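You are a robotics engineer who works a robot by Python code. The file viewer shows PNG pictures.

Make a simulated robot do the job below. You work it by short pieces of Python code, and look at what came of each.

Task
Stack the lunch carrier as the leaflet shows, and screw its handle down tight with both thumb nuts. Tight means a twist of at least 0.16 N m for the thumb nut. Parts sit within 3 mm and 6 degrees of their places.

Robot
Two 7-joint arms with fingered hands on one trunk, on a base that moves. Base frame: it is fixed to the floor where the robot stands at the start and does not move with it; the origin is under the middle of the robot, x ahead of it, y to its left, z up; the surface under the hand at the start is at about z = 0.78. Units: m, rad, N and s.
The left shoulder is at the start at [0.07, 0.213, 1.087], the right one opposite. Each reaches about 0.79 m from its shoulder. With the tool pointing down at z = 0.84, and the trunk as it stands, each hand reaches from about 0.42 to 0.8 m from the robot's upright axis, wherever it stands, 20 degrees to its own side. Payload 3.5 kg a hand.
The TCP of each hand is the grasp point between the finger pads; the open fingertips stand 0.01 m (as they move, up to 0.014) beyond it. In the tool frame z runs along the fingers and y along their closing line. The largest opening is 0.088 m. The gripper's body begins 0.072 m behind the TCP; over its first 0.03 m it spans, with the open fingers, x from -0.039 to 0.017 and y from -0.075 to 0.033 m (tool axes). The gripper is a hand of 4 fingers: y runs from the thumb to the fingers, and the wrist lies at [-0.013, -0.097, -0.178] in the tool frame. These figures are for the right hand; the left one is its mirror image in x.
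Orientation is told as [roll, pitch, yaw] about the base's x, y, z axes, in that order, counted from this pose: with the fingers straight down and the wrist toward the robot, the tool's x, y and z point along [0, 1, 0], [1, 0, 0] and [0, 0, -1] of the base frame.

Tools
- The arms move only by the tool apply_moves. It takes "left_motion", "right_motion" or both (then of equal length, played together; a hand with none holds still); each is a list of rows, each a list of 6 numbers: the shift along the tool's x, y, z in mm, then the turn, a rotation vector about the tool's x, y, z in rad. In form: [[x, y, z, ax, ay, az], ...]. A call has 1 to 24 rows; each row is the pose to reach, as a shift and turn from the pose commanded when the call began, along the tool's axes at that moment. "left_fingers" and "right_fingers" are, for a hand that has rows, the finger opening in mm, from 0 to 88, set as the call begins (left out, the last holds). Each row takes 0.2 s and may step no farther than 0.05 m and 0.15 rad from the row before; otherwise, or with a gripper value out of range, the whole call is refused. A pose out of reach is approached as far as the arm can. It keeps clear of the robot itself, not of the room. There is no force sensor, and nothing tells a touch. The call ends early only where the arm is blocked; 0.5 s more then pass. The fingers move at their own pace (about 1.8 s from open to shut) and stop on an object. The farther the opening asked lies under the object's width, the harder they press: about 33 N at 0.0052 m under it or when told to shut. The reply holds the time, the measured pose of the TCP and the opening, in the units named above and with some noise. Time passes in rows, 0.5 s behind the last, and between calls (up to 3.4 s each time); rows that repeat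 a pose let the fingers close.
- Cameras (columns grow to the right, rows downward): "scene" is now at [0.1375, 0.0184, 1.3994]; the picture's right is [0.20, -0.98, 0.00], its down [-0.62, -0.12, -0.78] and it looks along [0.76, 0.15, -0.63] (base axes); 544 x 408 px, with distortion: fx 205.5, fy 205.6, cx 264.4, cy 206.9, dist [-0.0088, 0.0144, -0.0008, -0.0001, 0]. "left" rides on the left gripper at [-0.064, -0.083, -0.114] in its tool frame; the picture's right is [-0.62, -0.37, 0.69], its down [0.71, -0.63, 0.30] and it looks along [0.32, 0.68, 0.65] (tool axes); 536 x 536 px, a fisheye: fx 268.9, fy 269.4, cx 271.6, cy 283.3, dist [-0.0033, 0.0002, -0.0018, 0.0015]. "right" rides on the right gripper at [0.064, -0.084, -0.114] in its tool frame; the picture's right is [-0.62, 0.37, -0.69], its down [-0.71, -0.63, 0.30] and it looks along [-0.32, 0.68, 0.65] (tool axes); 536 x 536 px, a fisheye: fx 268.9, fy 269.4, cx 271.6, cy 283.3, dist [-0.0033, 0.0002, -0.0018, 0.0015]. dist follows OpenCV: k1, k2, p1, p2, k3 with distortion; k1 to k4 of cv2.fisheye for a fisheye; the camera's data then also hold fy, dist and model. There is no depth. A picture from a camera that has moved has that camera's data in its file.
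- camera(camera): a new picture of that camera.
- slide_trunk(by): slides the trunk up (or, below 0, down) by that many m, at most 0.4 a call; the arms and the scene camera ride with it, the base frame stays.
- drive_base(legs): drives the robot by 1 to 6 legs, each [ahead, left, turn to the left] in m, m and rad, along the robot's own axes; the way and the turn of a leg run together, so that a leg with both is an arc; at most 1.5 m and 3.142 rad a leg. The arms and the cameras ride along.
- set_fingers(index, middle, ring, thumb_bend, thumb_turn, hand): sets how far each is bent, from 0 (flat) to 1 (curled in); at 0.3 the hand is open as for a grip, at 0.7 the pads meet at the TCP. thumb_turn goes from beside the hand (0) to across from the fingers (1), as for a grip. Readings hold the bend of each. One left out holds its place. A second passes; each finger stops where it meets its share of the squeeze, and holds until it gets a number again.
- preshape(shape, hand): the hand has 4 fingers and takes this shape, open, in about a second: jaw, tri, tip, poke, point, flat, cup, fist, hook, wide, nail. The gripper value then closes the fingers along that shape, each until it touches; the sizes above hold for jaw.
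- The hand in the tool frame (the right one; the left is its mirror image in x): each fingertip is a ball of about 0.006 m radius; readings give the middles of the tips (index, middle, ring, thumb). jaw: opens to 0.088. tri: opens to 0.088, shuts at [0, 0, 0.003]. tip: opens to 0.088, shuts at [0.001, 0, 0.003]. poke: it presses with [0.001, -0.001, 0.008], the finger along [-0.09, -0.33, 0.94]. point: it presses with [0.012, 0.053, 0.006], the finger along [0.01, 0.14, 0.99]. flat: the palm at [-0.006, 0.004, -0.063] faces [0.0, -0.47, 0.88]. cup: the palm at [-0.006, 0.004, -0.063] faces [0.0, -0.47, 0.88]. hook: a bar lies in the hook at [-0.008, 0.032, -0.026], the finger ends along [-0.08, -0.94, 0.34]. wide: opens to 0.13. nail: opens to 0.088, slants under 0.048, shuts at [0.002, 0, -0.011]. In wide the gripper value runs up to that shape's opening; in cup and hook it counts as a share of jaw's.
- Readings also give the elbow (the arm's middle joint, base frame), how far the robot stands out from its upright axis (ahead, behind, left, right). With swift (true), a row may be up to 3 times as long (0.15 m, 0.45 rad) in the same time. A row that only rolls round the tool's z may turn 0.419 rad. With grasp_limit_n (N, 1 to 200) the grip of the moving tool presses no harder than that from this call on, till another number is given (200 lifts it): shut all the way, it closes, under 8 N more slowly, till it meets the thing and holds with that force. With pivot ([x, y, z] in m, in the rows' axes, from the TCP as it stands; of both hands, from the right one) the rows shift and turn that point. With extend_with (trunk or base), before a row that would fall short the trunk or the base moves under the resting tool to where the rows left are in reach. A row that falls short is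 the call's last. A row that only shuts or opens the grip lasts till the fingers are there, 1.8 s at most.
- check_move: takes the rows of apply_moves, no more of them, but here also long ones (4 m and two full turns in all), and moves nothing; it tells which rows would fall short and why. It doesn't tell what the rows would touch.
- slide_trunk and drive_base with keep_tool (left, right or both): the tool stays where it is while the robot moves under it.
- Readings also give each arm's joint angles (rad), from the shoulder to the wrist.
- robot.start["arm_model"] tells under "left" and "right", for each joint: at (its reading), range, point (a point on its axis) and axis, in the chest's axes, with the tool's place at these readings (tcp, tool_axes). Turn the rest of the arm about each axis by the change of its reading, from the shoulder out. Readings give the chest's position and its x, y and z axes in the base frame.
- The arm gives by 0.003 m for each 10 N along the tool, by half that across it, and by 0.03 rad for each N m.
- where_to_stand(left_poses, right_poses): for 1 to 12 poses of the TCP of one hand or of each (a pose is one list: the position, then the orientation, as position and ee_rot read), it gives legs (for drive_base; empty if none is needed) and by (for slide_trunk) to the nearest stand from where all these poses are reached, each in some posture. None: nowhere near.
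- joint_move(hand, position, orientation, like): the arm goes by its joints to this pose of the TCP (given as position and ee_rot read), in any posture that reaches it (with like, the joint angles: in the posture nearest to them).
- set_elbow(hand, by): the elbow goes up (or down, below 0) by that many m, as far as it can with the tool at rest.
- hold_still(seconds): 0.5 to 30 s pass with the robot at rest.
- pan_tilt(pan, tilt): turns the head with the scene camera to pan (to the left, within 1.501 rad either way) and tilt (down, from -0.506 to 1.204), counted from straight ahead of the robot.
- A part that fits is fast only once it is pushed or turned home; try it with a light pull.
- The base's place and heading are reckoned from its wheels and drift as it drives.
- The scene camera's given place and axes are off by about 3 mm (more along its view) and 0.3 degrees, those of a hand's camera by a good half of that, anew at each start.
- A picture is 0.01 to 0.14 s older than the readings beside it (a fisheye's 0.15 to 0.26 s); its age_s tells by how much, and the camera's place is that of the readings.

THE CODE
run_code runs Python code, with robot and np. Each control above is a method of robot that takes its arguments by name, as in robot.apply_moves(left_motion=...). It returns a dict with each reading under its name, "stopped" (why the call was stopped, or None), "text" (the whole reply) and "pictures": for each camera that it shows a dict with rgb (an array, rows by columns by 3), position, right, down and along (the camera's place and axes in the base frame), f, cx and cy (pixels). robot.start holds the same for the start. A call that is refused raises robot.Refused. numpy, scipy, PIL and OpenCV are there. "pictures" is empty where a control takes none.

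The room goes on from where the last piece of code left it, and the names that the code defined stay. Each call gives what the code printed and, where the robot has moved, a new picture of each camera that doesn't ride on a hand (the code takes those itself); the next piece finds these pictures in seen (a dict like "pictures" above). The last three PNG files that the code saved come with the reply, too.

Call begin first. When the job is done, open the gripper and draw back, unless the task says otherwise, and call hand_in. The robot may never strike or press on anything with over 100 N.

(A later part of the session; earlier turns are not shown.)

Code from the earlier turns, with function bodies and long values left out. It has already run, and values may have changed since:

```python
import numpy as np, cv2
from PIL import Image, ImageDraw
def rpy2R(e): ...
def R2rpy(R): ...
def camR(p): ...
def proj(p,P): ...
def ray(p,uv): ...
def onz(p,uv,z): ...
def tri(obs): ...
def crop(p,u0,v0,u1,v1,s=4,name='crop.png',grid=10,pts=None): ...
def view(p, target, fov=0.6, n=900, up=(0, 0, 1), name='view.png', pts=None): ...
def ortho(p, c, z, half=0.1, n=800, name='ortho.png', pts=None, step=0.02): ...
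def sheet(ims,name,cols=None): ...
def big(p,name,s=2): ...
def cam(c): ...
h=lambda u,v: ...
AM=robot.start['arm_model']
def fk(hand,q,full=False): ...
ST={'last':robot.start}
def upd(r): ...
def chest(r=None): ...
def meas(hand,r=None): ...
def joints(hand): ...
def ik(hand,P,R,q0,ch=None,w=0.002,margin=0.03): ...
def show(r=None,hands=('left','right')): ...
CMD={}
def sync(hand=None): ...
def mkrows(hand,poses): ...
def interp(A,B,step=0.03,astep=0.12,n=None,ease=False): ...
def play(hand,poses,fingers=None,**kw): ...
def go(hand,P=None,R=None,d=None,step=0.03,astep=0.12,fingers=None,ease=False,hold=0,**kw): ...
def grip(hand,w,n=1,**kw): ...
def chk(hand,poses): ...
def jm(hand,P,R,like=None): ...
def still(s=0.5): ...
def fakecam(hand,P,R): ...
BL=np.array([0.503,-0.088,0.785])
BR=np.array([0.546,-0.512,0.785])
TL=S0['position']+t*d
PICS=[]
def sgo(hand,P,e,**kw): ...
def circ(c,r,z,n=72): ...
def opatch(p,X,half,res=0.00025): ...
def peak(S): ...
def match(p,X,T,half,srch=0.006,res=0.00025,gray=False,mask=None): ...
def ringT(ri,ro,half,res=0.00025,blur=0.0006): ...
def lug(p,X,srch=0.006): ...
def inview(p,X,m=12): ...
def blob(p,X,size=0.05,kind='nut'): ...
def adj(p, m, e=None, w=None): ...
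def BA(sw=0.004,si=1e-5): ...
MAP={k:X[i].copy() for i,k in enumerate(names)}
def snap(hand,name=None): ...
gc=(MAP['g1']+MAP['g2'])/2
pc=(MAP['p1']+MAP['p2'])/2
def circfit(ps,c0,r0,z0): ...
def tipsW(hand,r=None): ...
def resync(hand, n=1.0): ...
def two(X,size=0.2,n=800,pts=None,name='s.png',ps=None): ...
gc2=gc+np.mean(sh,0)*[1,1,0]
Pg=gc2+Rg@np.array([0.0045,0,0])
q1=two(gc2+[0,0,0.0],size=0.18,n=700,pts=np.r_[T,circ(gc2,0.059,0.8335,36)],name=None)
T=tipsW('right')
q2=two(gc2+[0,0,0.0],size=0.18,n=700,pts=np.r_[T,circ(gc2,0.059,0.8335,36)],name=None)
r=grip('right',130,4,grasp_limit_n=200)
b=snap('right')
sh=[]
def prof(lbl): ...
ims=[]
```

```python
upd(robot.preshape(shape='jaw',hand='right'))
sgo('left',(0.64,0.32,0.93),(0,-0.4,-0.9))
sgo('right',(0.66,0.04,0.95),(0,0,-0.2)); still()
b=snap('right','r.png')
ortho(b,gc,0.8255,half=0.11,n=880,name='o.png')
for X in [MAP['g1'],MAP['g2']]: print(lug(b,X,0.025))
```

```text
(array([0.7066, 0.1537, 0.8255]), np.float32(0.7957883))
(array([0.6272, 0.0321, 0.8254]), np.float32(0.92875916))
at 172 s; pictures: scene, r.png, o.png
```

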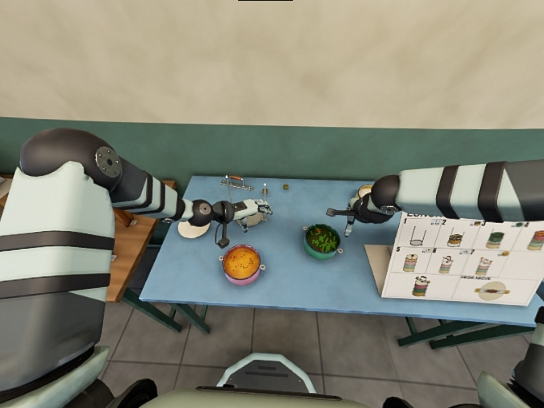

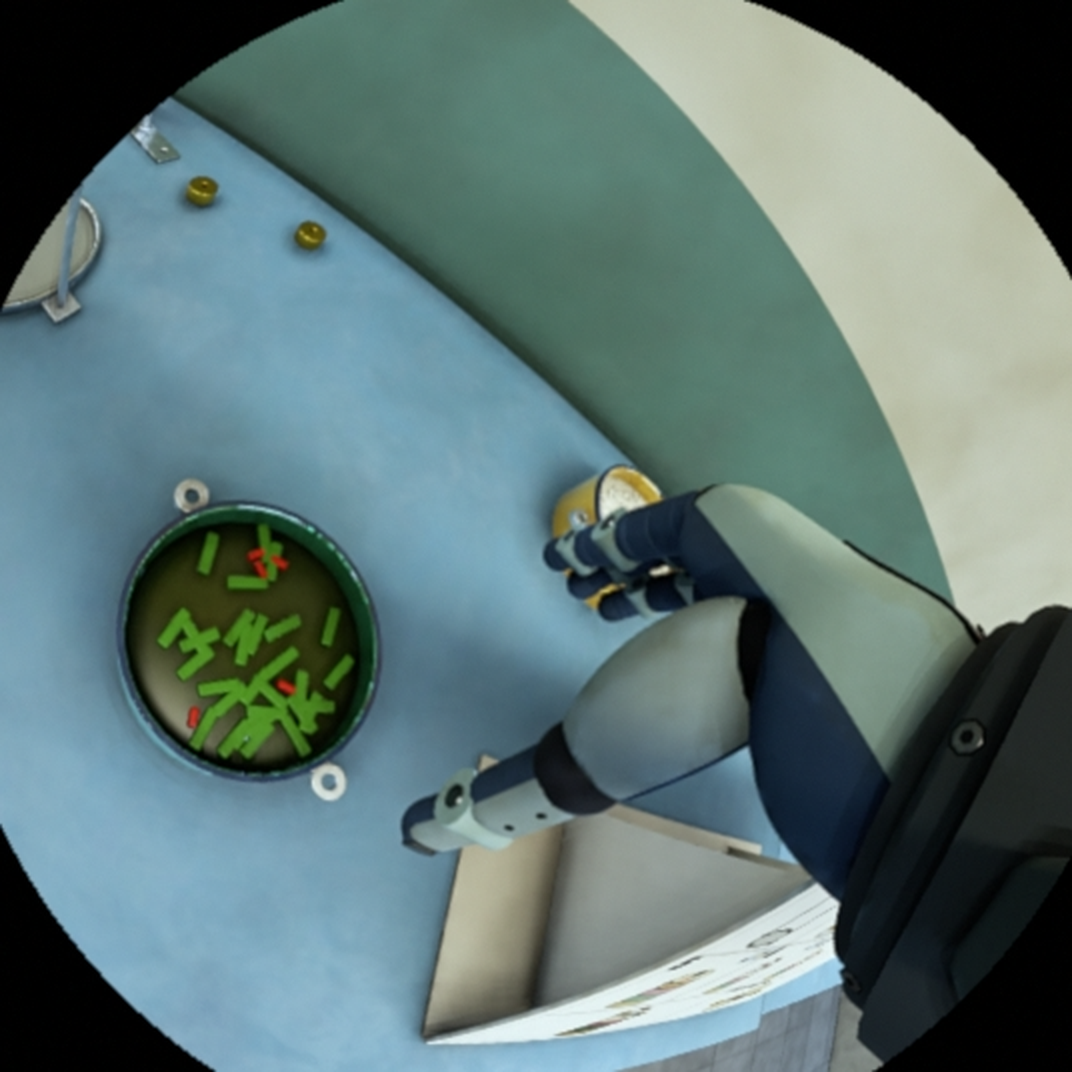

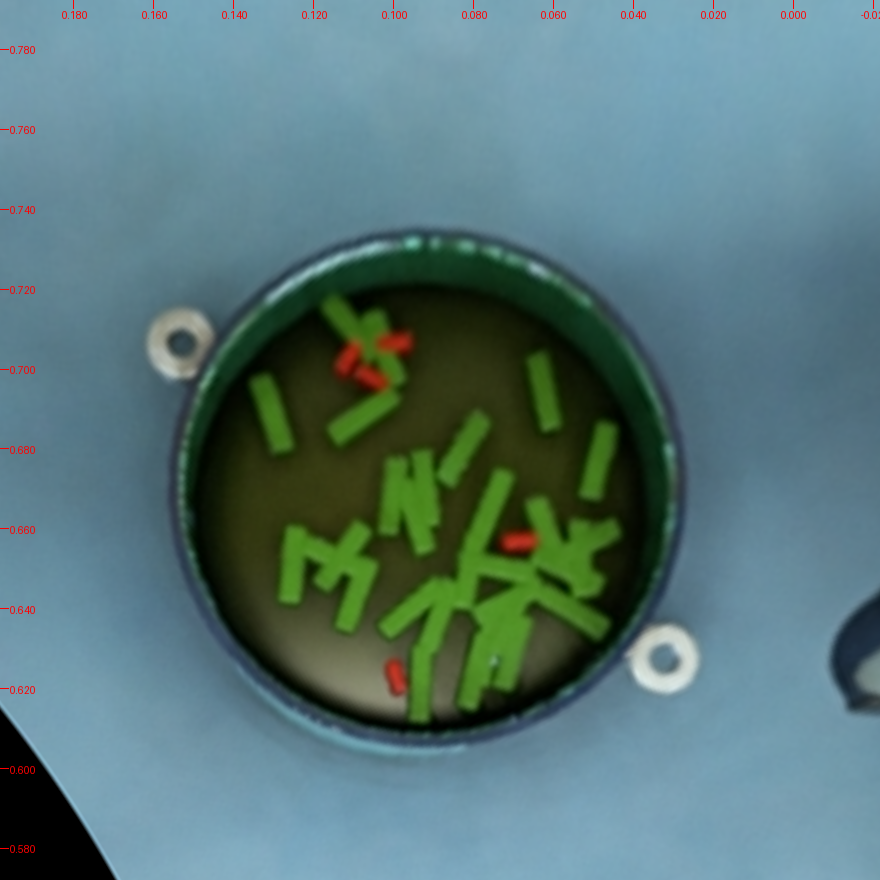

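```python
G1=np.array([0.7066,0.1537,0.8255]); G2=np.array([0.6272,0.0321,0.8255]); gc=(G1+G2)/2
def pinchpose(c,yaw,tilt=0.26,z=0.8275,roll=0.09,xoff=0.003,rad=0.0585):
    f=np.array([np.cos(yaw),np.sin(yaw),0]); l=np.array([-np.sin(yaw),np.cos(yaw),0])
    P=np.array(c,float)-rad*f+xoff*l; P[2]=z
    return P,rpy2R((roll,-tilt,yaw))
Pp,Rp=pinchpose(gc,-0.44)
grip('right',32,1)
sgo('right',Pp+[0,0,0.09],Rp); sgo('right',Pp+[0,0,0.025],Rp); still(); show(hands=['right'])
print(Pp,meas('right')[0]-CMD['right'][0])
resync('right',0.7)
go('right',Pp,Rp,step=0.006,hold=1)
sgo('left',(0.72,0.28,0.90),(0,-0.4,-1.3)); still(); show()
a=snap('left'); b=snap('right'); T=tipsW('right'); print(T,np.linalg.norm((T-gc)[:,:2],axis=1))
two(gc,size=0.22,pts=np.r_[T,circ(gc,0.059,0.8335,36)]);
```

```text
right p [0.6148 0.1216 0.8512] rpy [ 0.094 -0.259 -0.437] w 0.0322 q [ 1.951 -0.106  0.562  2.011  1.204  0.623  1.115] elb [0.4701 0.0915 1.2475]
t 177.7 base [0.1091, 0.2312, 0.083] chest [0.1117, 0.2289, 1.1632]
[0.6152 0.1205 0.8275] [-0.0004  0.0011 -0.0013]
left p [0.7198 0.2814 0.8996] rpy [ 0.009 -0.397 -1.302] w 0.0876 q [ 1.655  0.093  0.234  0.792 -0.932 -0.478 -0.86 ] elb [0.4537 0.4931 1.1618]
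right p [0.6169 0.1206 0.8274] rpy [ 0.092 -0.257 -0.444] w 0.0321 q [ 1.876 -0.127  0.529  1.943  1.192  0.646  1.117] elb [0.4742 0.0997 1.2288]
t 181.9 base [0.1091, 0.2312, 0.083] chest [0.113, 0.2291, 1.1651]
[[0.6395 0.1163 0.8308]
 [0.6333 0.1035 0.8283]
 [0.6276 0.0893 0.8315]
 [0.5975 0.1308 0.819 ]] [0.036  0.0352 0.0394 0.0791]
at 182 s; pictures: scene, s.png
```

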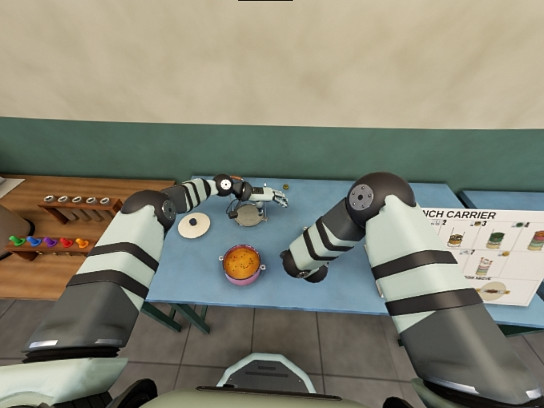

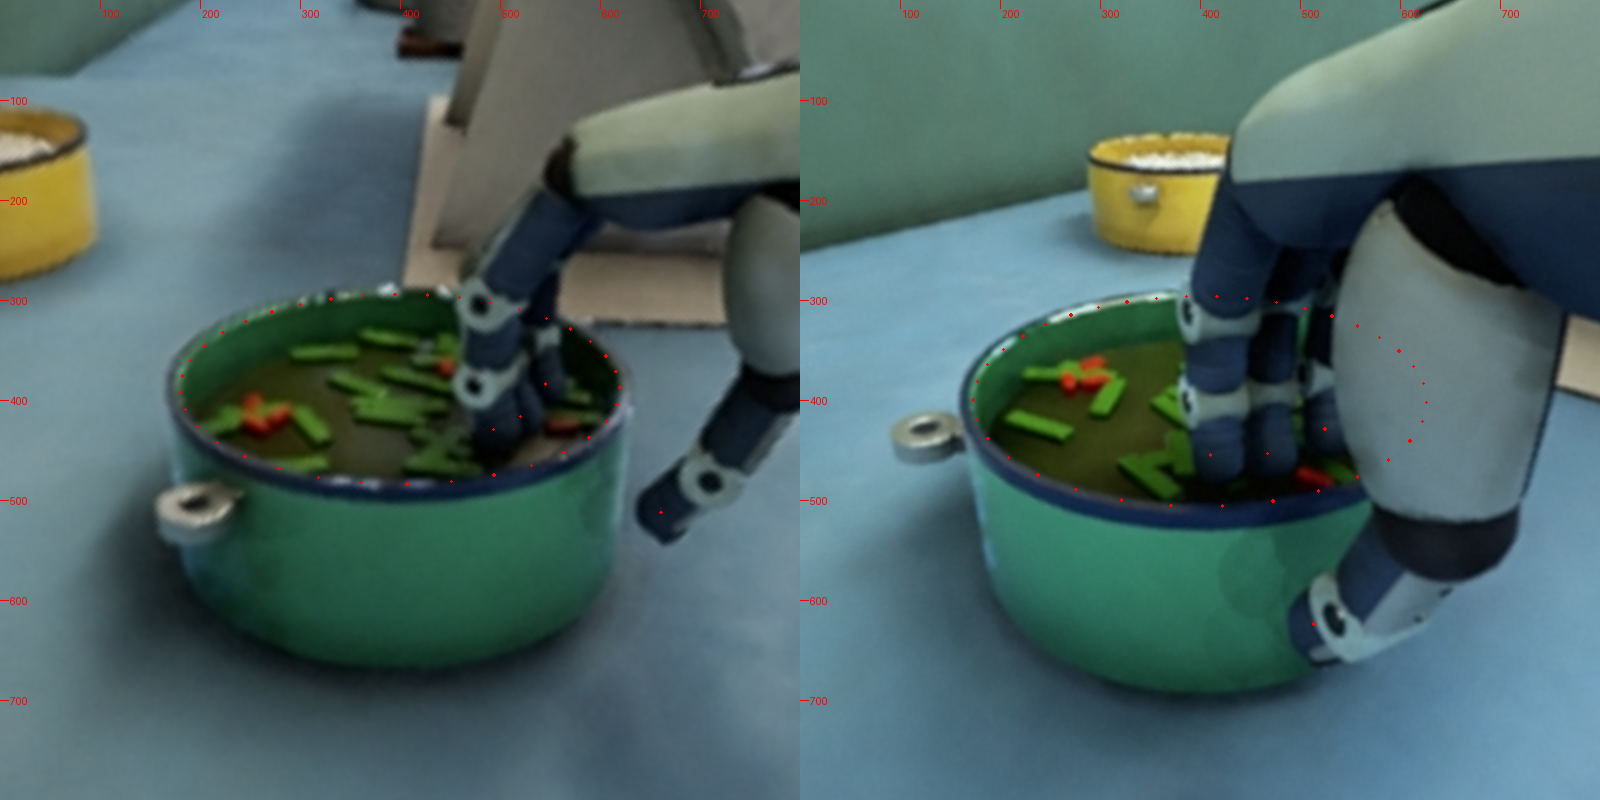

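```python
lib5=r'''
def handspheres(hand):
    s=1 if hand=='right' else -1
    S=[]
    tips=np.array(ST['last'][hand+'_fingertips'])
    for t,x in zip(tips[:3],(0.008,-0.009,-0.026)):
        k=np.array([s*x,0.024,-0.058]); pip=np.array([t[0],max(t[1],0.0)*0.5+0.026,-0.032])
        for a,b in ((k,pip),(pip,t)):
            for u in (0,.33,.66,1): S.append(np.r_[a+(b-a)*u,0.009])
    k=np.array([0,-0.026,-0.07]); m=np.array([0,tips[3][1]*0.4-0.016,-0.035])
    for u in (0,.5,1): S.append(np.r_[k+(m-k)*u,0.015])
    for u in (.33,.66,1): S.append(np.r_[m+(tips[3]-m)*u,0.009])
    for x in (-0.024,-0.009,0.005):
        for y,z,r in ((0.015,-0.068,0.015),(-0.005,-0.08,0.017),(-0.028,-0.094,0.022)): S.append([s*x,y,z,r])
    for y,z,r in ((-0.05,-0.117,0.04),(-0.07,-0.143,0.042),(-0.097,-0.178,0.05)): S.append([-s*0.013,y,z,r])
    for u in (0.4,0.7): S.append(np.r_[np.array([-s*.013,-0.075,-0.14])*(1-u)+u*np.array([s*.066,-0.09,-0.125]),0.016])
    S.append([s*0.068,-0.092,-0.122,0.024])
    return np.array(S)
def seg_d(P,a,b):
    a=np.array(a,float); b=np.array(b,float); t=np.clip((P-a)@(b-a)/((b-a)@(b-a)),0,1); return np.linalg.norm(P-(a+t[:,None]*(b-a)),axis=1)
def cyl_d(P,c,r,z1):
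    dr=np.linalg.norm(P[:,:2]-np.array(c[:2]),axis=1)-r; dz=P[:,2]-z1
    return np.where((dr>0)&(dz>0),np.hypot(dr,dz),np.maximum(dr,dz))
def armspheres(hand,P,R,q0=None):
    S=handspheres(hand); W=np.c_[P+S[:,:3]@R.T,S[:,3]]
    if q0 is None: return W,None
    q,ep,ea=ik(hand,P,R,q0,w=0.001); _,_,pts,_=fk(hand,q,True); c,C=chest(); pts=c+pts@C.T
    A=[np.r_[pts[4]+(pts[3]-pts[4])*u,0.05] for u in np.linspace(0,1,6)]+[np.r_[(pts[4]+pts[5])/2,0.05],np.r_[pts[5],0.05]]
    return np.r_[W,A],q
def clear(hand,poses,ignore=(),arm=True):
    oth='left' if hand=='right' else 'right'
    O,_=armspheres(oth,*meas(oth),joints(oth)); best={}; q=joints(hand) if arm else None
    for P,R in poses:
        W,q=armspheres(hand,P,R,q); C=W[:,:3]; r=W[:,3]; D={}
        for k,o in OBST.items():
            if k in ignore: continue
            if o[0]=='seg': D[k]=(seg_d(C,o[1],o[2])-r-o[3]).min()
            elif o[0]=='cyl': D[k]=(cyl_d(C,*o[1:])-r).min()
            elif o[0]=='pts': D[k]=(np.linalg.norm(C[:,None]-o[1][None],axis=2).min(1)-r).min()
            elif o[0]=='plane': D[k]=(C@np.array(o[1])-o[2]-r).min()
        D['other']=(np.linalg.norm(C[:,None]-O[None,:,:3],axis=2)-r[:,None]-O[None,:,3]).min()
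        for k,v in D.items(): best[k]=min(best.get(k,9),v)
    return dict(sorted(((k,round(float(v),3)) for k,v in best.items()),key=lambda x:x[1])[:4])
def sgo(hand,P,e=None,ignore=(),minc=0.01,force=False,**kw):
    P=np.array(P,float); R=CMD[hand][1] if e is None else (rpy2R(e) if np.shape(e)==(3,) else e)
    t=robot.check_move(**{hand+'_motion':mkrows(hand,[(P,R)])})['text']
    if 'every' not in t.split('\n')[0]:
        print('NOT REACHED',P,R2rpy(R),t.split('\n')[0]); raise RuntimeError('reach')
    ps=interp(CMD[hand],(P,R),0.015,0.08); c=clear(hand,ps,ignore); c0=clear(hand,[CMD[hand]],ignore)
    bad=[k for k,v in c.items() if v<minc and v<c0.get(k,9)-0.001]
    if bad and not force: print('TOO CLOSE',hand,P,c); raise RuntimeError('clearance')
    kw.setdefault('ease',True); go(hand,P,R,**kw)
    if ST.get('fail'): raise RuntimeError('move fell short')
    return True
'''
open('lib5.py','w').write(lib5); exec(lib5)
LF=np.array([BL+a_*(BR-BL)+b_*(TL-BL) for a_ in np.linspace(0,1,22) for b_ in np.linspace(0,1,16)]+[BL+a_*(BR-BL)+b_*np.array([0.19,0.017,0]) for a_ in np.linspace(0,1,22) for b_ in np.linspace(0,1,10)])
OBST={'rodR':('seg',(0.7643,0.3151,0.78),(0.7643,0.3151,0.979),0.003),'rodL':('seg',(0.7861,0.4576,0.78),(0.7861,0.4576,0.979),0.003),
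 'green':('cyl',gc,0.065,0.835),'pink':('cyl',pc,0.065,0.835),'yellow':('cyl',(0.92,-0.125),0.065,0.835),'lid':('cyl',(0.69,0.59),0.06,0.81),
 'handle':('seg',(0.945,0.47,0.81),(0.94,0.52,0.81),0.03),'leaf':('pts',LF),'table':('plane',(0,0,1),0.781),'wall':('plane',(-0.996,-0.087,0),-1.05)}
print(clear('left',[meas('left')]),clear('right',[meas('right')]))
r=grip('right',0,5); print(r['right_width'],r['right_fingertips'],r['right_bend'],r['right_position'],r['right_ee_rot'])
r=still(); print(r['right_width'],r['right_fingertips'],r['right_bend'],r['right_position'],r['right_ee_rot'])
a=snap('left'); b=snap('right'); T=tipsW('right'); print(T,np.linalg.norm((T-gc)[:,:2],axis=1))
two(gc,size=0.2,pts=np.r_[T,circ(gc,0.059,0.8335,36),[G1,G2]]);
```

```text
{'rodR': 0.012, 'rodL': 0.057, 'table': 0.09, 'pink': 0.109} {'green': -0.016, 'table': 0.029, 'pink': 0.095, 'other': 0.138}
0.002 [[0.0047, 0.0027, 0.0022], [-0.0086, 0.0011, 0.0008], [-0.0241, 0.0041, -0.0006], [0.0015, -0.0067, 0.0011]] [0.71, 0.72, 0.71, 0.66, 1.0] [0.6182, 0.1215, 0.8294] [0.087, -0.267, -0.438]
0.0011 [[0.0046, 0.0031, 0.0031], [-0.0086, 0.0011, 0.0008], [-0.023, 0.0039, 0.0], [0.0015, -0.0067, 0.0011]] [0.71, 0.72, 0.71, 0.67, 1.0] [0.6179, 0.1212, 0.8296] [0.088, -0.267, -0.438]
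[[0.6233 0.124  0.8278]
 [0.6156 0.1129 0.8284]
 [0.6121 0.0986 0.8287]
 [0.613  0.1253 0.8269]] [0.0536 0.055  0.0551 0.0629]
at 185 s; pictures: scene, s.png
```

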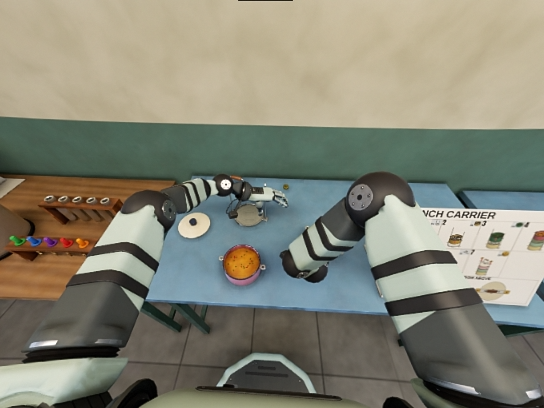

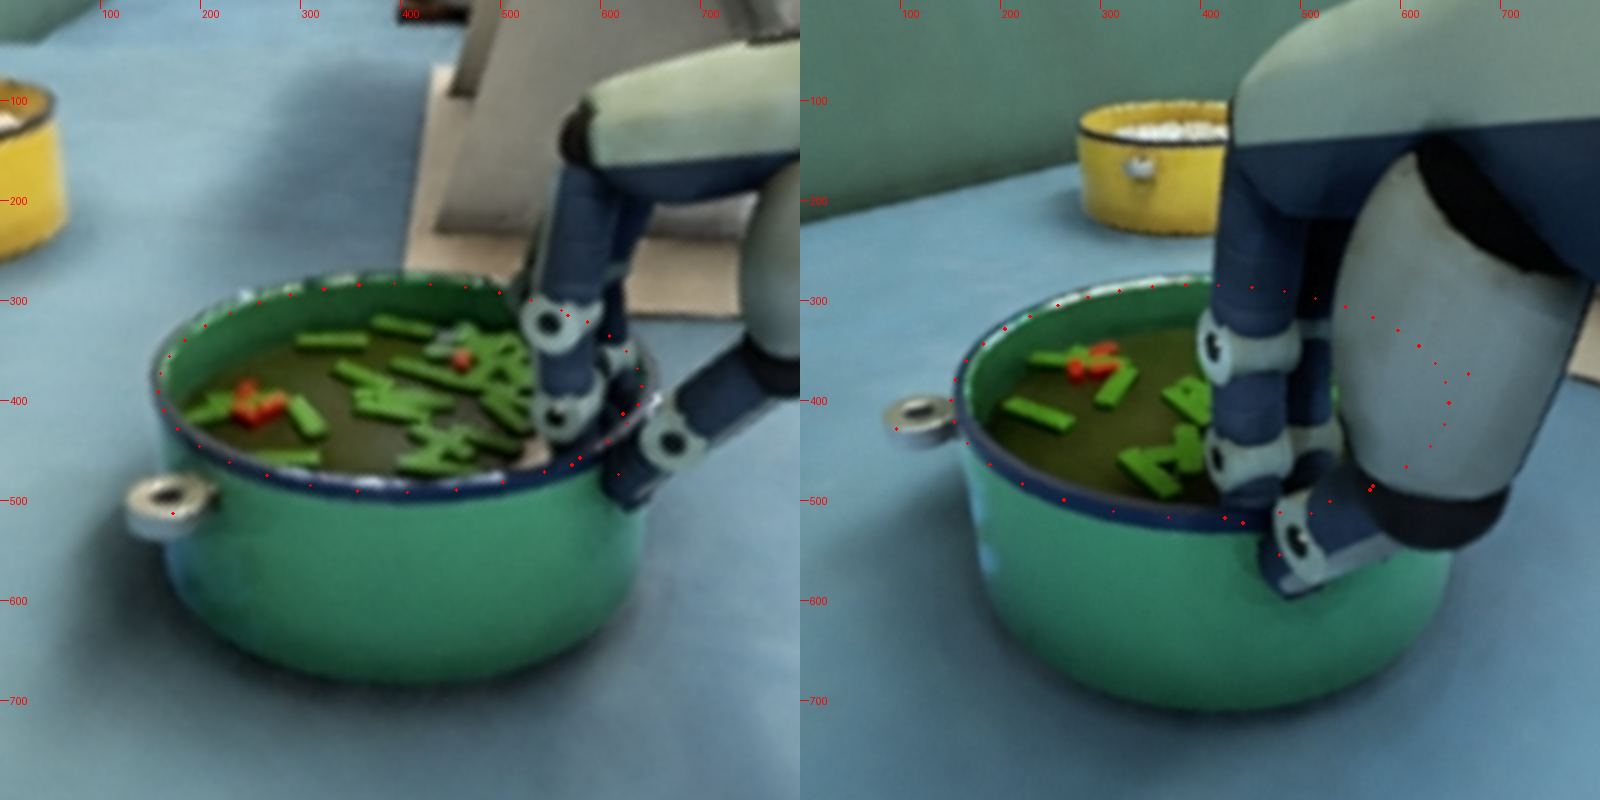

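```python
qs=[]
for dz in (0.006,0.012):
    go('right',Pp+[0,0,dz],step=0.002); r=still(); print(r['right_width'],r['right_fingertips'],r['right_position'],r['right_ee_rot'])
    a=snap('left'); b=snap('right'); T=tipsW('right'); up=np.array([0,0,dz])
    qs+=two(gc,size=0.2,n=750,pts=np.r_[circ(gc,0.059,0.8335+dz,36),circ(gc,0.059,0.781+dz,36),[G1+up,G2+up]],name=None)
sheet([q['im'] for q in qs],'s.png',2)
```

```text
note: err [ 0.0035 -0.0024 -0.0014] 0.004
0.0005 [[0.0057, 0.0032, 0.0018], [-0.0098, 0.0014, 0.0002], [-0.0228, 0.0032, 0.0], [0.0015, -0.0067, 0.0011]] [0.6188, 0.1182, 0.8322] [0.089, -0.262, -0.44]
0.0004 [[0.0048, 0.0022, 0.0035], [-0.0092, 0.0011, 0.0024], [-0.0223, 0.003, -0.0012], [0.0015, -0.0067, 0.0011]] [0.6169, 0.119, 0.8381] [0.092, -0.261, -0.442]
at 188 s; pictures: scene, s.png
```

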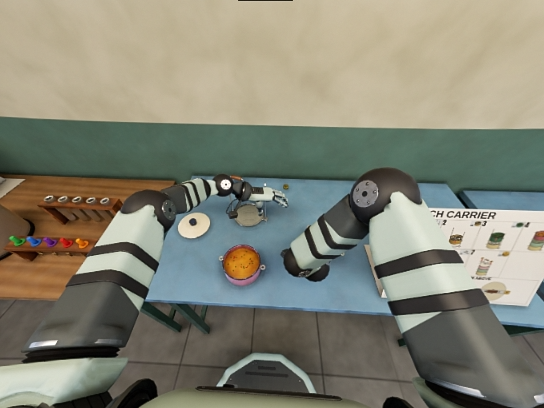

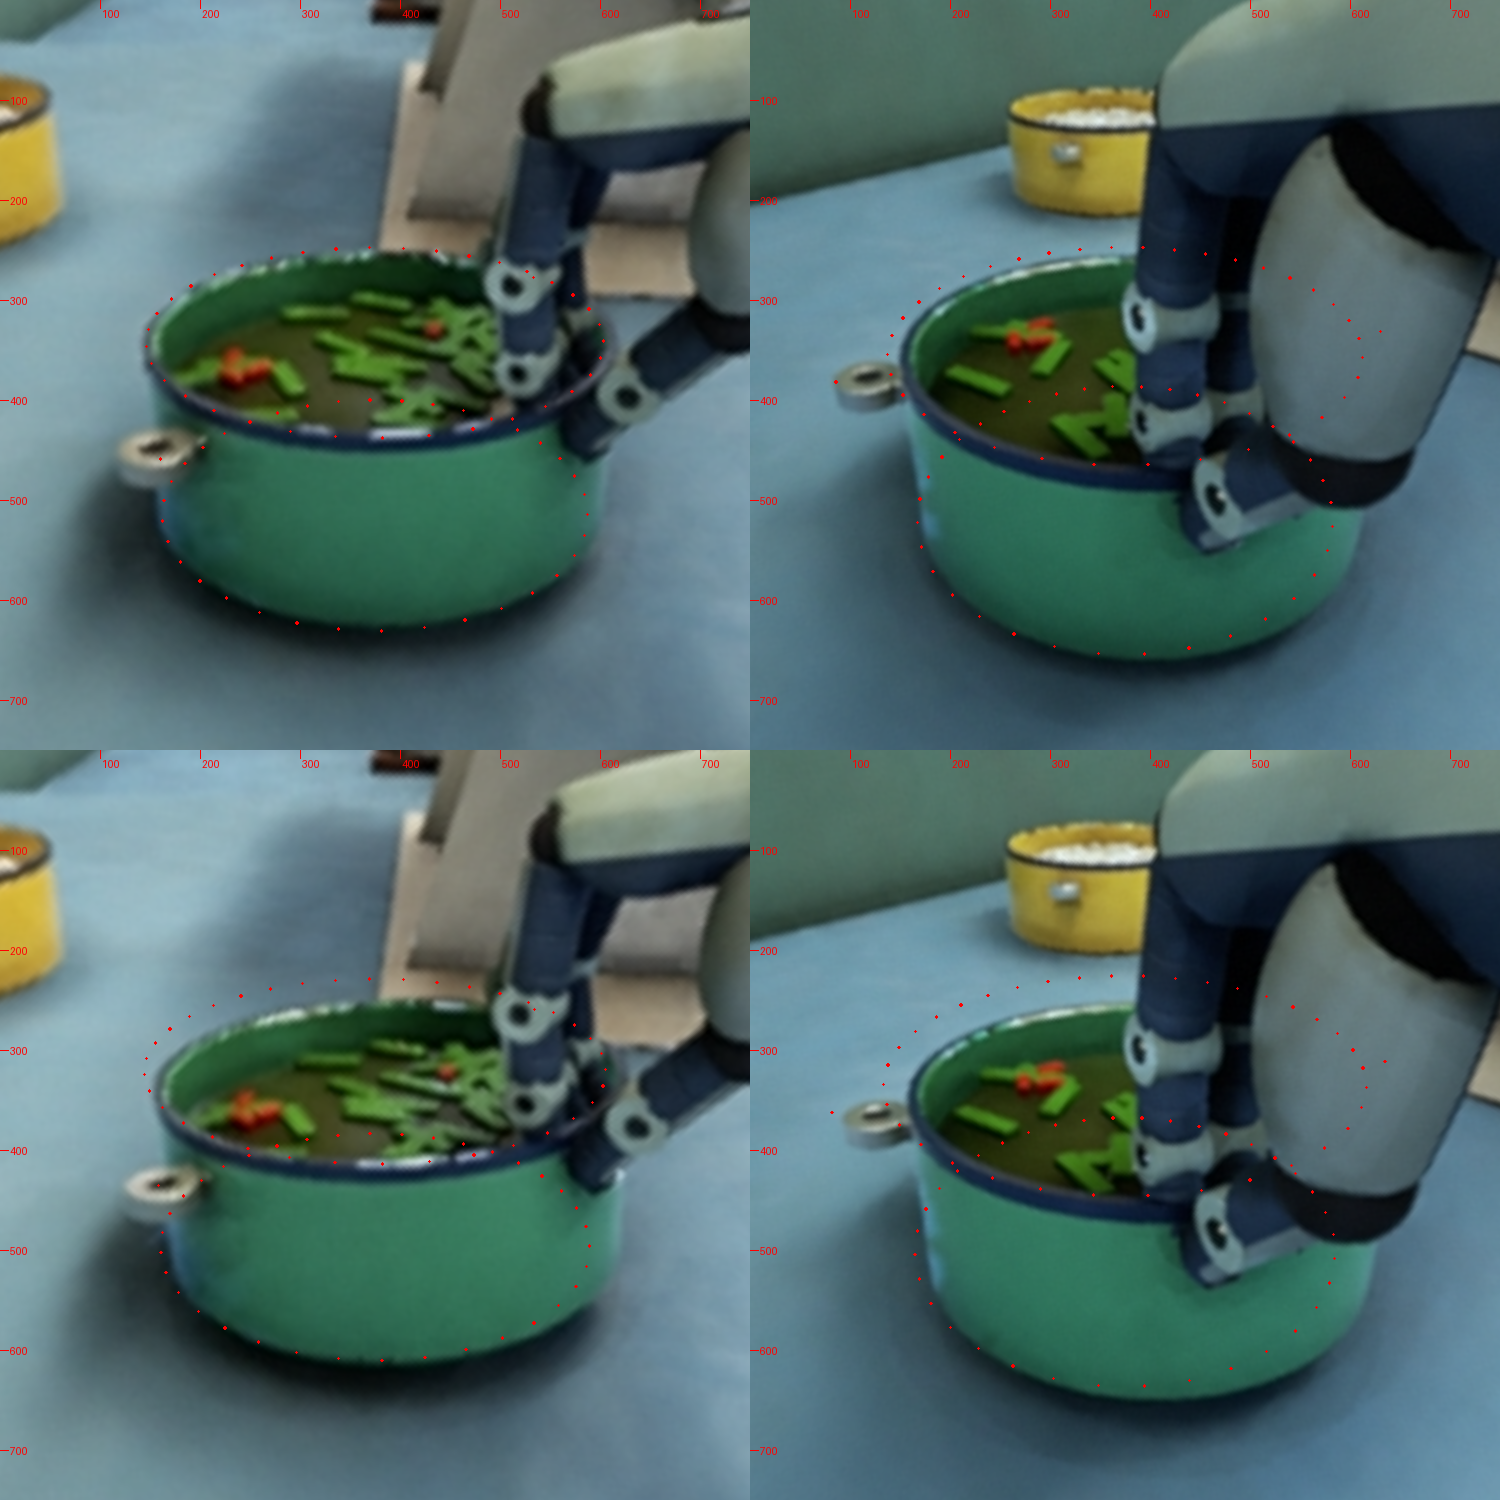

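```python
qs=[]
for tilt in (0.45,0.62):
    R=rpy2R((0.09,-tilt,-0.44))
    sgo('right',Pp+[0,0,0.012],R,ignore=['green'],astep=0.05); r=still(); print(r['right_width'],r['right_fingertips'],r['right_position'],r['right_ee_rot'],r['right_joint angles'])
    a=snap('left'); b=snap('right'); T=tipsW('right'); print(T); dz=0.012; up=np.array([0,0,dz])
    qs+=two(gc,size=0.2,n=750,pts=np.r_[circ(gc,0.059,0.8335+dz,36),circ(gc,0.059,0.781+dz,36),[G1+up,G2+up]],name=None)
sheet([q['im'] for q in qs],'s.png',2)
```

```text
0.0008 [[0.0047, 0.0035, 0.0035], [-0.0092, 0.002, 0.0017], [-0.0223, 0.003, -0.0012], [0.0006, -0.006, 0.001]] [0.615, 0.1206, 0.838] [0.092, -0.448, -0.444] [1.812, -0.346, 0.424, 1.941, 1.41, 0.632, 1.464]
[[0.6212 0.1232 0.8368]
 [0.6138 0.1112 0.8366]
 [0.6082 0.0991 0.8385]
 [0.6108 0.1234 0.8346]]
NOT REACHED [0.6152 0.1205 0.8395] [ 0.09 -0.62 -0.44] right hand would fall short: row 1 (row 1: joint 2, 5 at its end (1 is at the shoulder); short by 0.0 m and 0.122 rad; another posture of the arm reaches the last pose; with extend_with the robot looks for a place from which the rows are in reach)
Traceback (most recent call last):
  File "code32", line 5, in <module>
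    sgo('right',Pp+[0,0,0.012],R,ignore=['green'],astep=0.05); r=still(); print(r['right_width'],r['right_fingertips'],r['right_position'],r['right_ee_rot'],r['right_joint angles'])
    ~~~^^^^^^^^^^^^^^^^^^^^^^^^^^^^^^^^^^^^^^^^^^^^^^^^^^^^^^
RuntimeError: reach
at 190 s; pictures: scene
```

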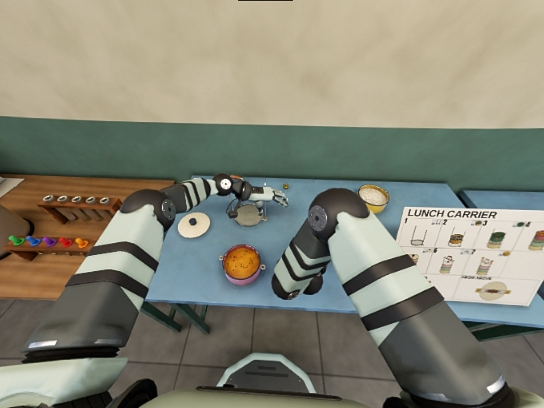

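```python
sheet([q['im'] for q in qs],'s.png',2)
rng=np.random.default_rng(1); rg=np.array(AM['right']['range'])
for tilt in (0.45,0.62,0.8):
    sols=[]
    for i in range(25):
        q,ep,ea=ik('right',Pp+[0,0,0.012],rpy2R((0.09,-tilt,-0.44)),rng.uniform(rg[:,0],rg[:,1]),w=0.0005)
        if ep<0.001 and ea<0.005:
            c,C=chest(); sols.append(np.r_[q,c+C@fk('right',q,True)[2][3]])
    print(tilt); print(np.array(sorted(sols,key=lambda s:s[-1]))[::3].round(2))
```

```text
0.45
[[ 0.71  0.56  2.03  1.98  1.01  1.83 -0.6   0.39 -0.1   0.97]
 [ 0.92  0.65  1.68  2.02  0.49  1.78 -0.84  0.41 -0.12  1.01]
 [ 1.09  0.66  1.41  2.03  0.1   1.77 -1.02  0.43 -0.12  1.04]
 [ 1.19  0.64  1.23  2.03 -0.16  1.77 -1.14  0.44 -0.11  1.06]
 [ 1.82 -0.37  0.4   1.94  1.37  0.62  1.46  0.46  0.16  1.2 ]]
0.62
[[ 0.03 -0.02  2.42  1.9  -1.3   0.43  2.86  0.23  0.05  0.87]
 [ 1.16  0.57  1.27  1.98  0.36  1.89 -0.67  0.45 -0.09  1.05]
 [ 1.38  0.47  0.88  1.99 -0.23  1.88 -0.94  0.47 -0.07  1.09]]
0.8
[]
at 190 s; pictures: s.png
```

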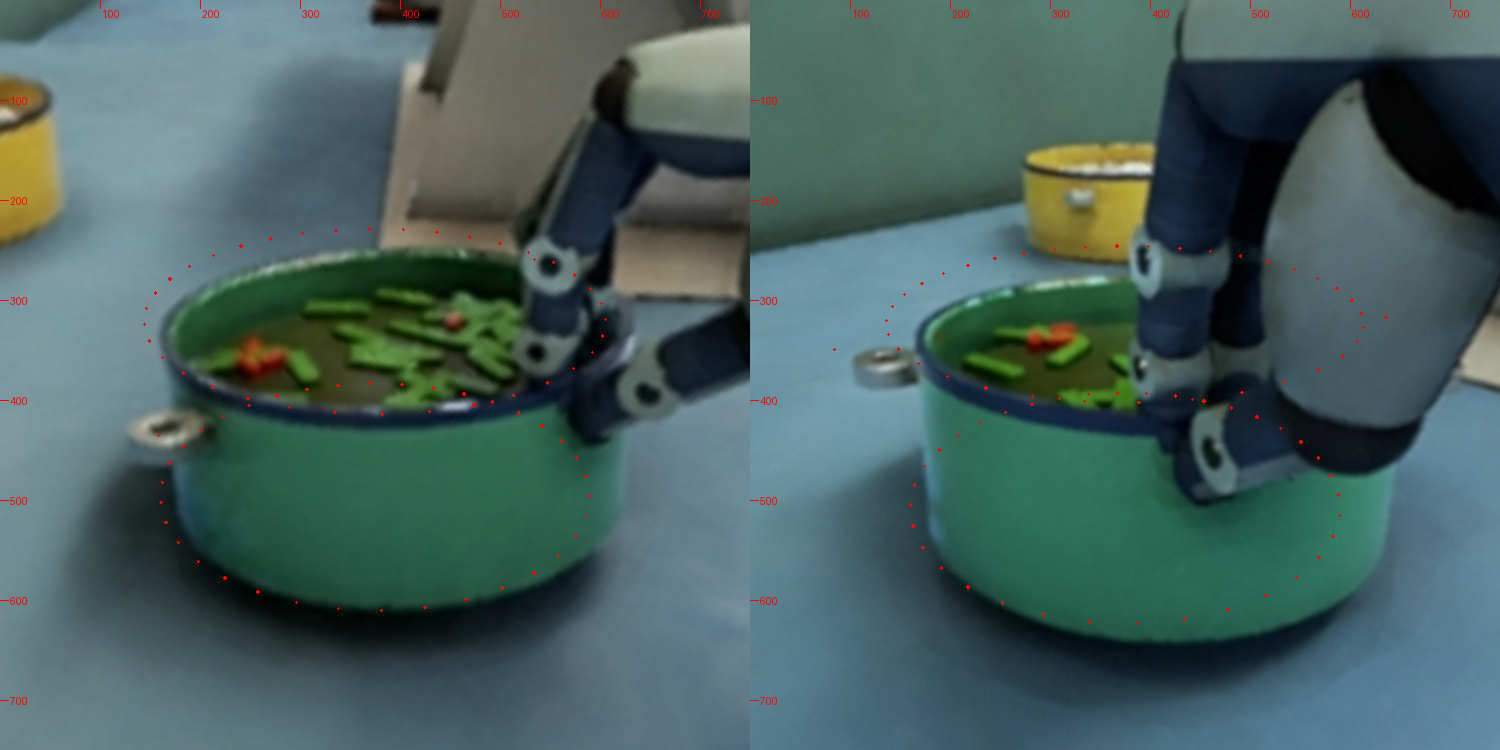

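```python
go('right',Pp+[0,0,0.012],Rp,astep=0.05); go('right',Pp+[-0.001,0,0.002],step=0.002,hold=1); show(hands=['right'])
r=grip('right',30,3)
go('right',d=[0,0,0.06],step=0.01)
sgo('right',(0.65,0.05,0.95),(0,0,-0.2)); still()
b=snap('right')
for X in [G1,G2]: print(lug(b,X,0.025))
ortho(b,gc,0.8255,half=0.11,n=600,name='o.png');
```

```text
right p [0.6152 0.1193 0.8306] rpy [ 0.09  -0.266 -0.446] w 0.0008 q [ 1.913 -0.187  0.482  1.97   1.159  0.614  1.173] elb [0.4683 0.1129 1.2334]
t 192.7 base [0.1091, 0.2312, 0.083] chest [0.1124, 0.2299, 1.1622]
(array([0.7069, 0.1425, 0.8255]), np.float32(0.78275853))
(array([0.6125, 0.0323, 0.8255]), np.float32(0.93526703))
at 199 s; pictures: scene, o.png
```

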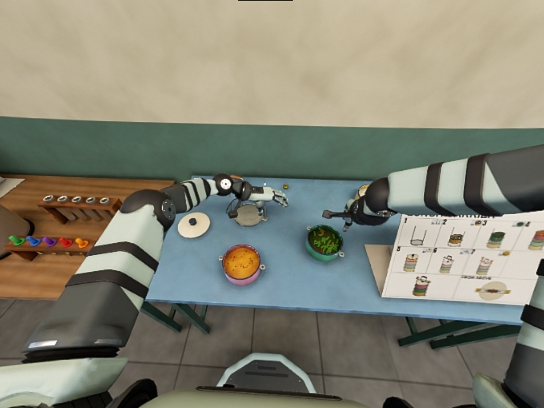

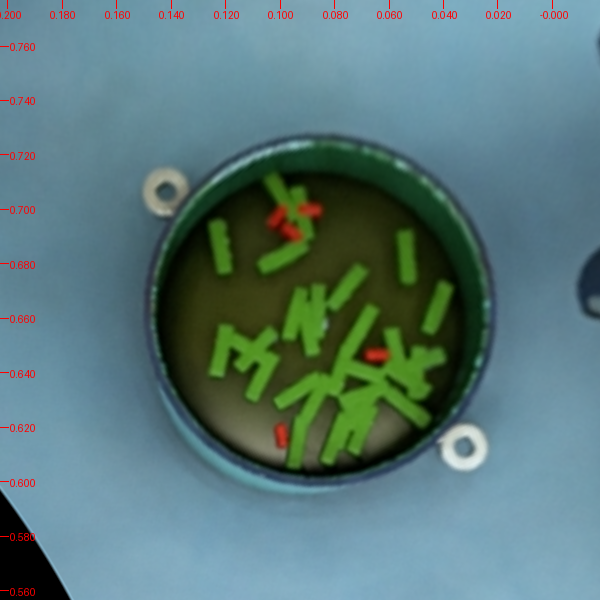

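```python
G1=np.array([0.7069,0.1425,0.8255]); G2=np.array([0.6125,0.0323,0.8255]); gc=(G1+G2)/2; OBST['green']=('cyl',gc,0.065,0.835)
yaw=np.radians(49.4-90+10); Rg=rpy2R((0.06,0,yaw)); Pg=gc+rpy2R((0,0,yaw))@np.array([0.0045,0,0]); Pg[2]=0.8285
def fset(hand,f=None,t=None,m=None,tt=None):
    a=dict(hand=hand)
    if f is not None: a.update(index=float(f),middle=float(f if m is None else m),ring=float(f))
    if t is not None: a['thumb_bend']=float(t)
    if tt is not None: a['thumb_turn']=float(tt)
    return upd(robot.set_fingers(**a))
def pf(r=None,hand='right'):
    r=r or ST['last']; print(r['time'],r[hand+'_width'],np.array(r[hand+'_fingertips'])[:,1:].T.ravel(),r[hand+'_bend'],r[hand+'_position'],r[hand+'_ee_rot'])
grip('right',78,1)
sgo('right',Pg+[0,0,0.06],Rg); sgo('right',Pg+[0,0,0.02],Rg,ignore=['green']); still(); resync('right',0.7)
go('right',Pg,Rg,step=0.005,hold=1); pf()
pf(fset('right',0.31,0.31))
pf(fset('right',0.27,0.27,m=0.25))
for i in range(4): pf(still())
a=snap('left'); b=snap('right'); T=tipsW('right')
two(gc+[0,0,0.0],size=0.18,pts=np.r_[T,circ(gc,0.059,0.8335,36)]);
```

```text
204.8 0.0791 [ 0.0445  0.0445  0.0452 -0.0457  0.0042  0.0028  0.0003  0.0029] [0.34, 0.34, 0.35, 0.34, 0.98] [0.6618, 0.0896, 0.8309] [0.065, -0.014, -0.536]
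206.1 0.0819 [ 0.0485  0.0467  0.0494 -0.0483  0.0031  0.0021  0.0002  0.001 ] [0.32, 0.34, 0.31, 0.38, 0.96] [0.6629, 0.0897, 0.831] [0.065, -0.014, -0.534]
207.4 0.0839 [ 0.0529  0.0569  0.0539 -0.0463  0.0013  0.0012 -0.0014  0.0019] [0.28, 0.25, 0.27, 0.36, 0.97] [0.6613, 0.0887, 0.8308] [0.063, -0.005, -0.534]
207.9 0.0872 [ 0.0529  0.0536  0.053  -0.0491  0.0013  0.0022 -0.0011  0.0013] [0.28, 0.28, 0.28, 0.21, 0.98] [0.6618, 0.0896, 0.8304] [0.063, -0.009, -0.536]
208.4 0.0837 [ 0.0529  0.058   0.0566 -0.0462  0.0013  0.0018 -0.0014  0.0027] [0.28, 0.24, 0.25, 0.33, 0.98] [0.66, 0.0914, 0.8302] [0.062, -0.007, -0.534]
208.9 0.0836 [ 0.0529  0.0598  0.0554 -0.0452  0.0013  0.0013 -0.0013  0.003 ] [0.28, 0.24, 0.26, 0.33, 0.98] [0.6601, 0.0913, 0.8298] [0.062, 0.002, -0.534]
209.4 0.0836 [ 0.0529  0.0598  0.0554 -0.0452  0.0013  0.0013 -0.0013  0.003 ] [0.28, 0.24, 0.26, 0.33, 0.98] [0.6601, 0.0913, 0.8298] [0.062, 0.002, -0.534]
at 209 s; pictures: scene, s.png
```

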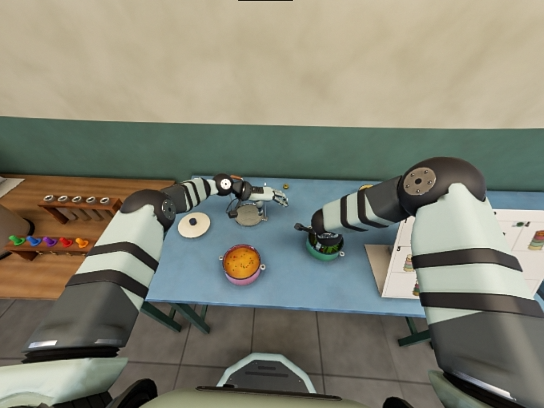

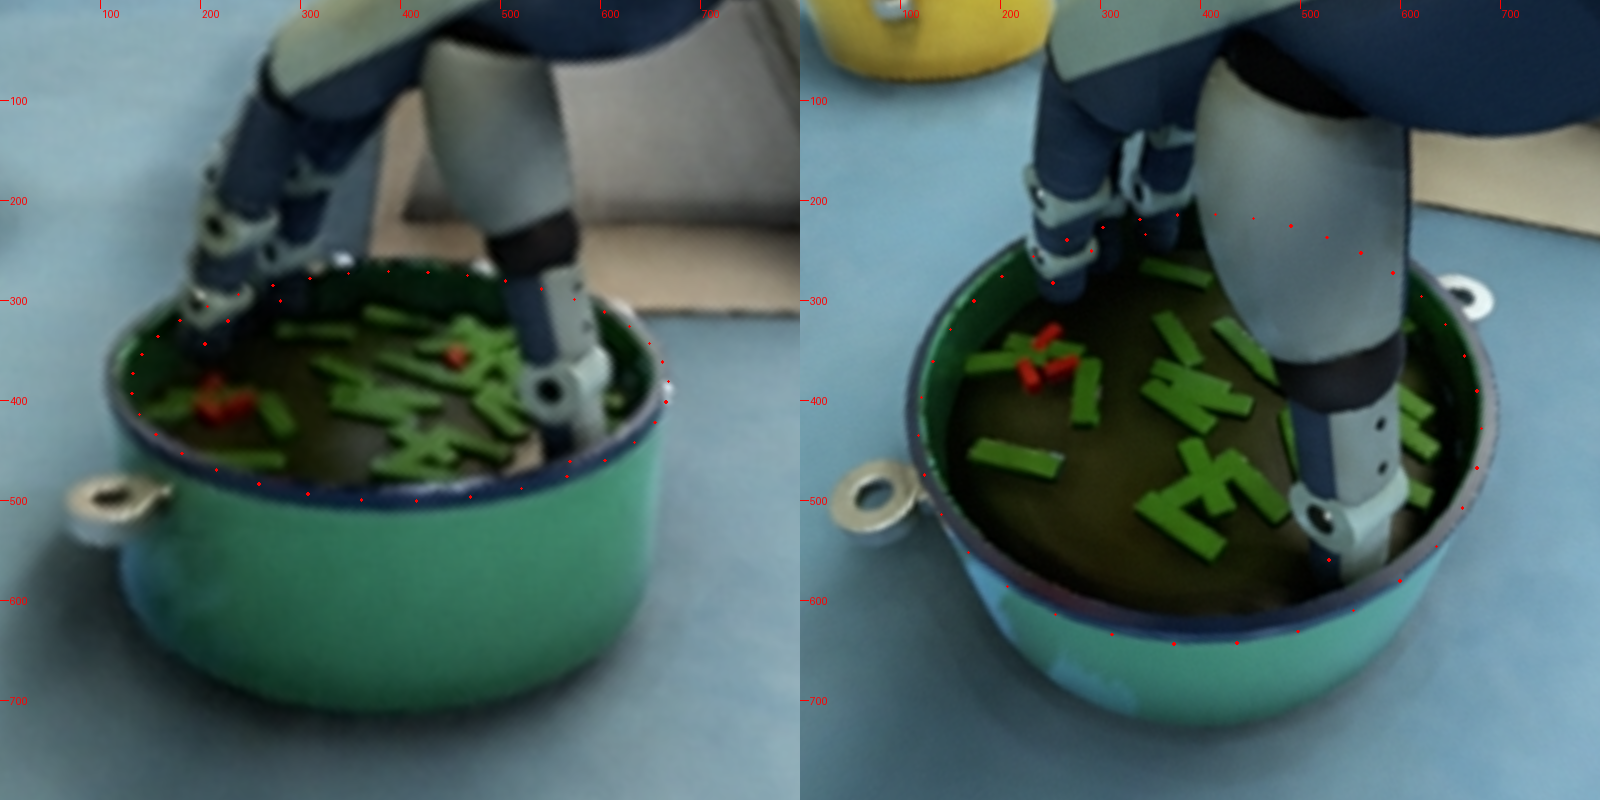

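```python
for i in range(2): pf(still(1))
qs=[]
pf(go('right',d=[0,0,0.008],step=0.002))
for i in range(2):
    pf(still(1.0)); pf(still(1.0))
    a=snap('left'); b=snap('right'); dz=0.006
    qs+=two(gc,size=0.2,n=750,pts=np.r_[circ(gc,0.059,0.8335+dz,36),circ(gc,0.059,0.781+dz,36)],name=None)
sheet([q['im'] for q in qs],'s.png',2)
```

```text
210.4 0.0836 [ 0.0529  0.0598  0.0554 -0.0452  0.0013  0.0013 -0.0013  0.003 ] [0.28, 0.24, 0.26, 0.33, 0.98] [0.6601, 0.0913, 0.8298] [0.062, 0.002, -0.534]
211.4 0.0836 [ 0.0529  0.0598  0.0554 -0.0452  0.0013  0.0013 -0.0013  0.003 ] [0.28, 0.24, 0.26, 0.33, 0.98] [0.6601, 0.0913, 0.8298] [0.062, 0.002, -0.534]
212.5 0.0842 [ 0.0529  0.0549  0.0541 -0.0461  0.0013  0.0025 -0.001   0.002 ] [0.28, 0.26, 0.27, 0.33, 0.98] [0.6629, 0.0898, 0.836] [0.063, -0.003, -0.536]
213.5 0.0841 [ 0.0529  0.0565  0.0541 -0.0461  0.0013  0.002  -0.001   0.002 ] [0.28, 0.25, 0.27, 0.33, 0.98] [0.6629, 0.0901, 0.836] [0.063, -0.003, -0.534]
214.5 0.0841 [ 0.0529  0.0565  0.0541 -0.0461  0.0013  0.002  -0.001   0.002 ] [0.28, 0.25, 0.27, 0.33, 0.98] [0.6629, 0.0901, 0.836] [0.063, -0.003, -0.534]
215.5 0.0841 [ 0.0529  0.0565  0.0541 -0.0461  0.0013  0.002  -0.001   0.002 ] [0.28, 0.25, 0.27, 0.33, 0.98] [0.6629, 0.0901, 0.836] [0.063, -0.003, -0.534]
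216.5 0.0841 [ 0.0529  0.0565  0.0541 -0.0461  0.0013  0.002  -0.001   0.002 ] [0.28, 0.25, 0.27, 0.33, 0.98] [0.6629, 0.0901, 0.836] [0.063, -0.003, -0.534]
at 217 s; pictures: scene, s.png
```

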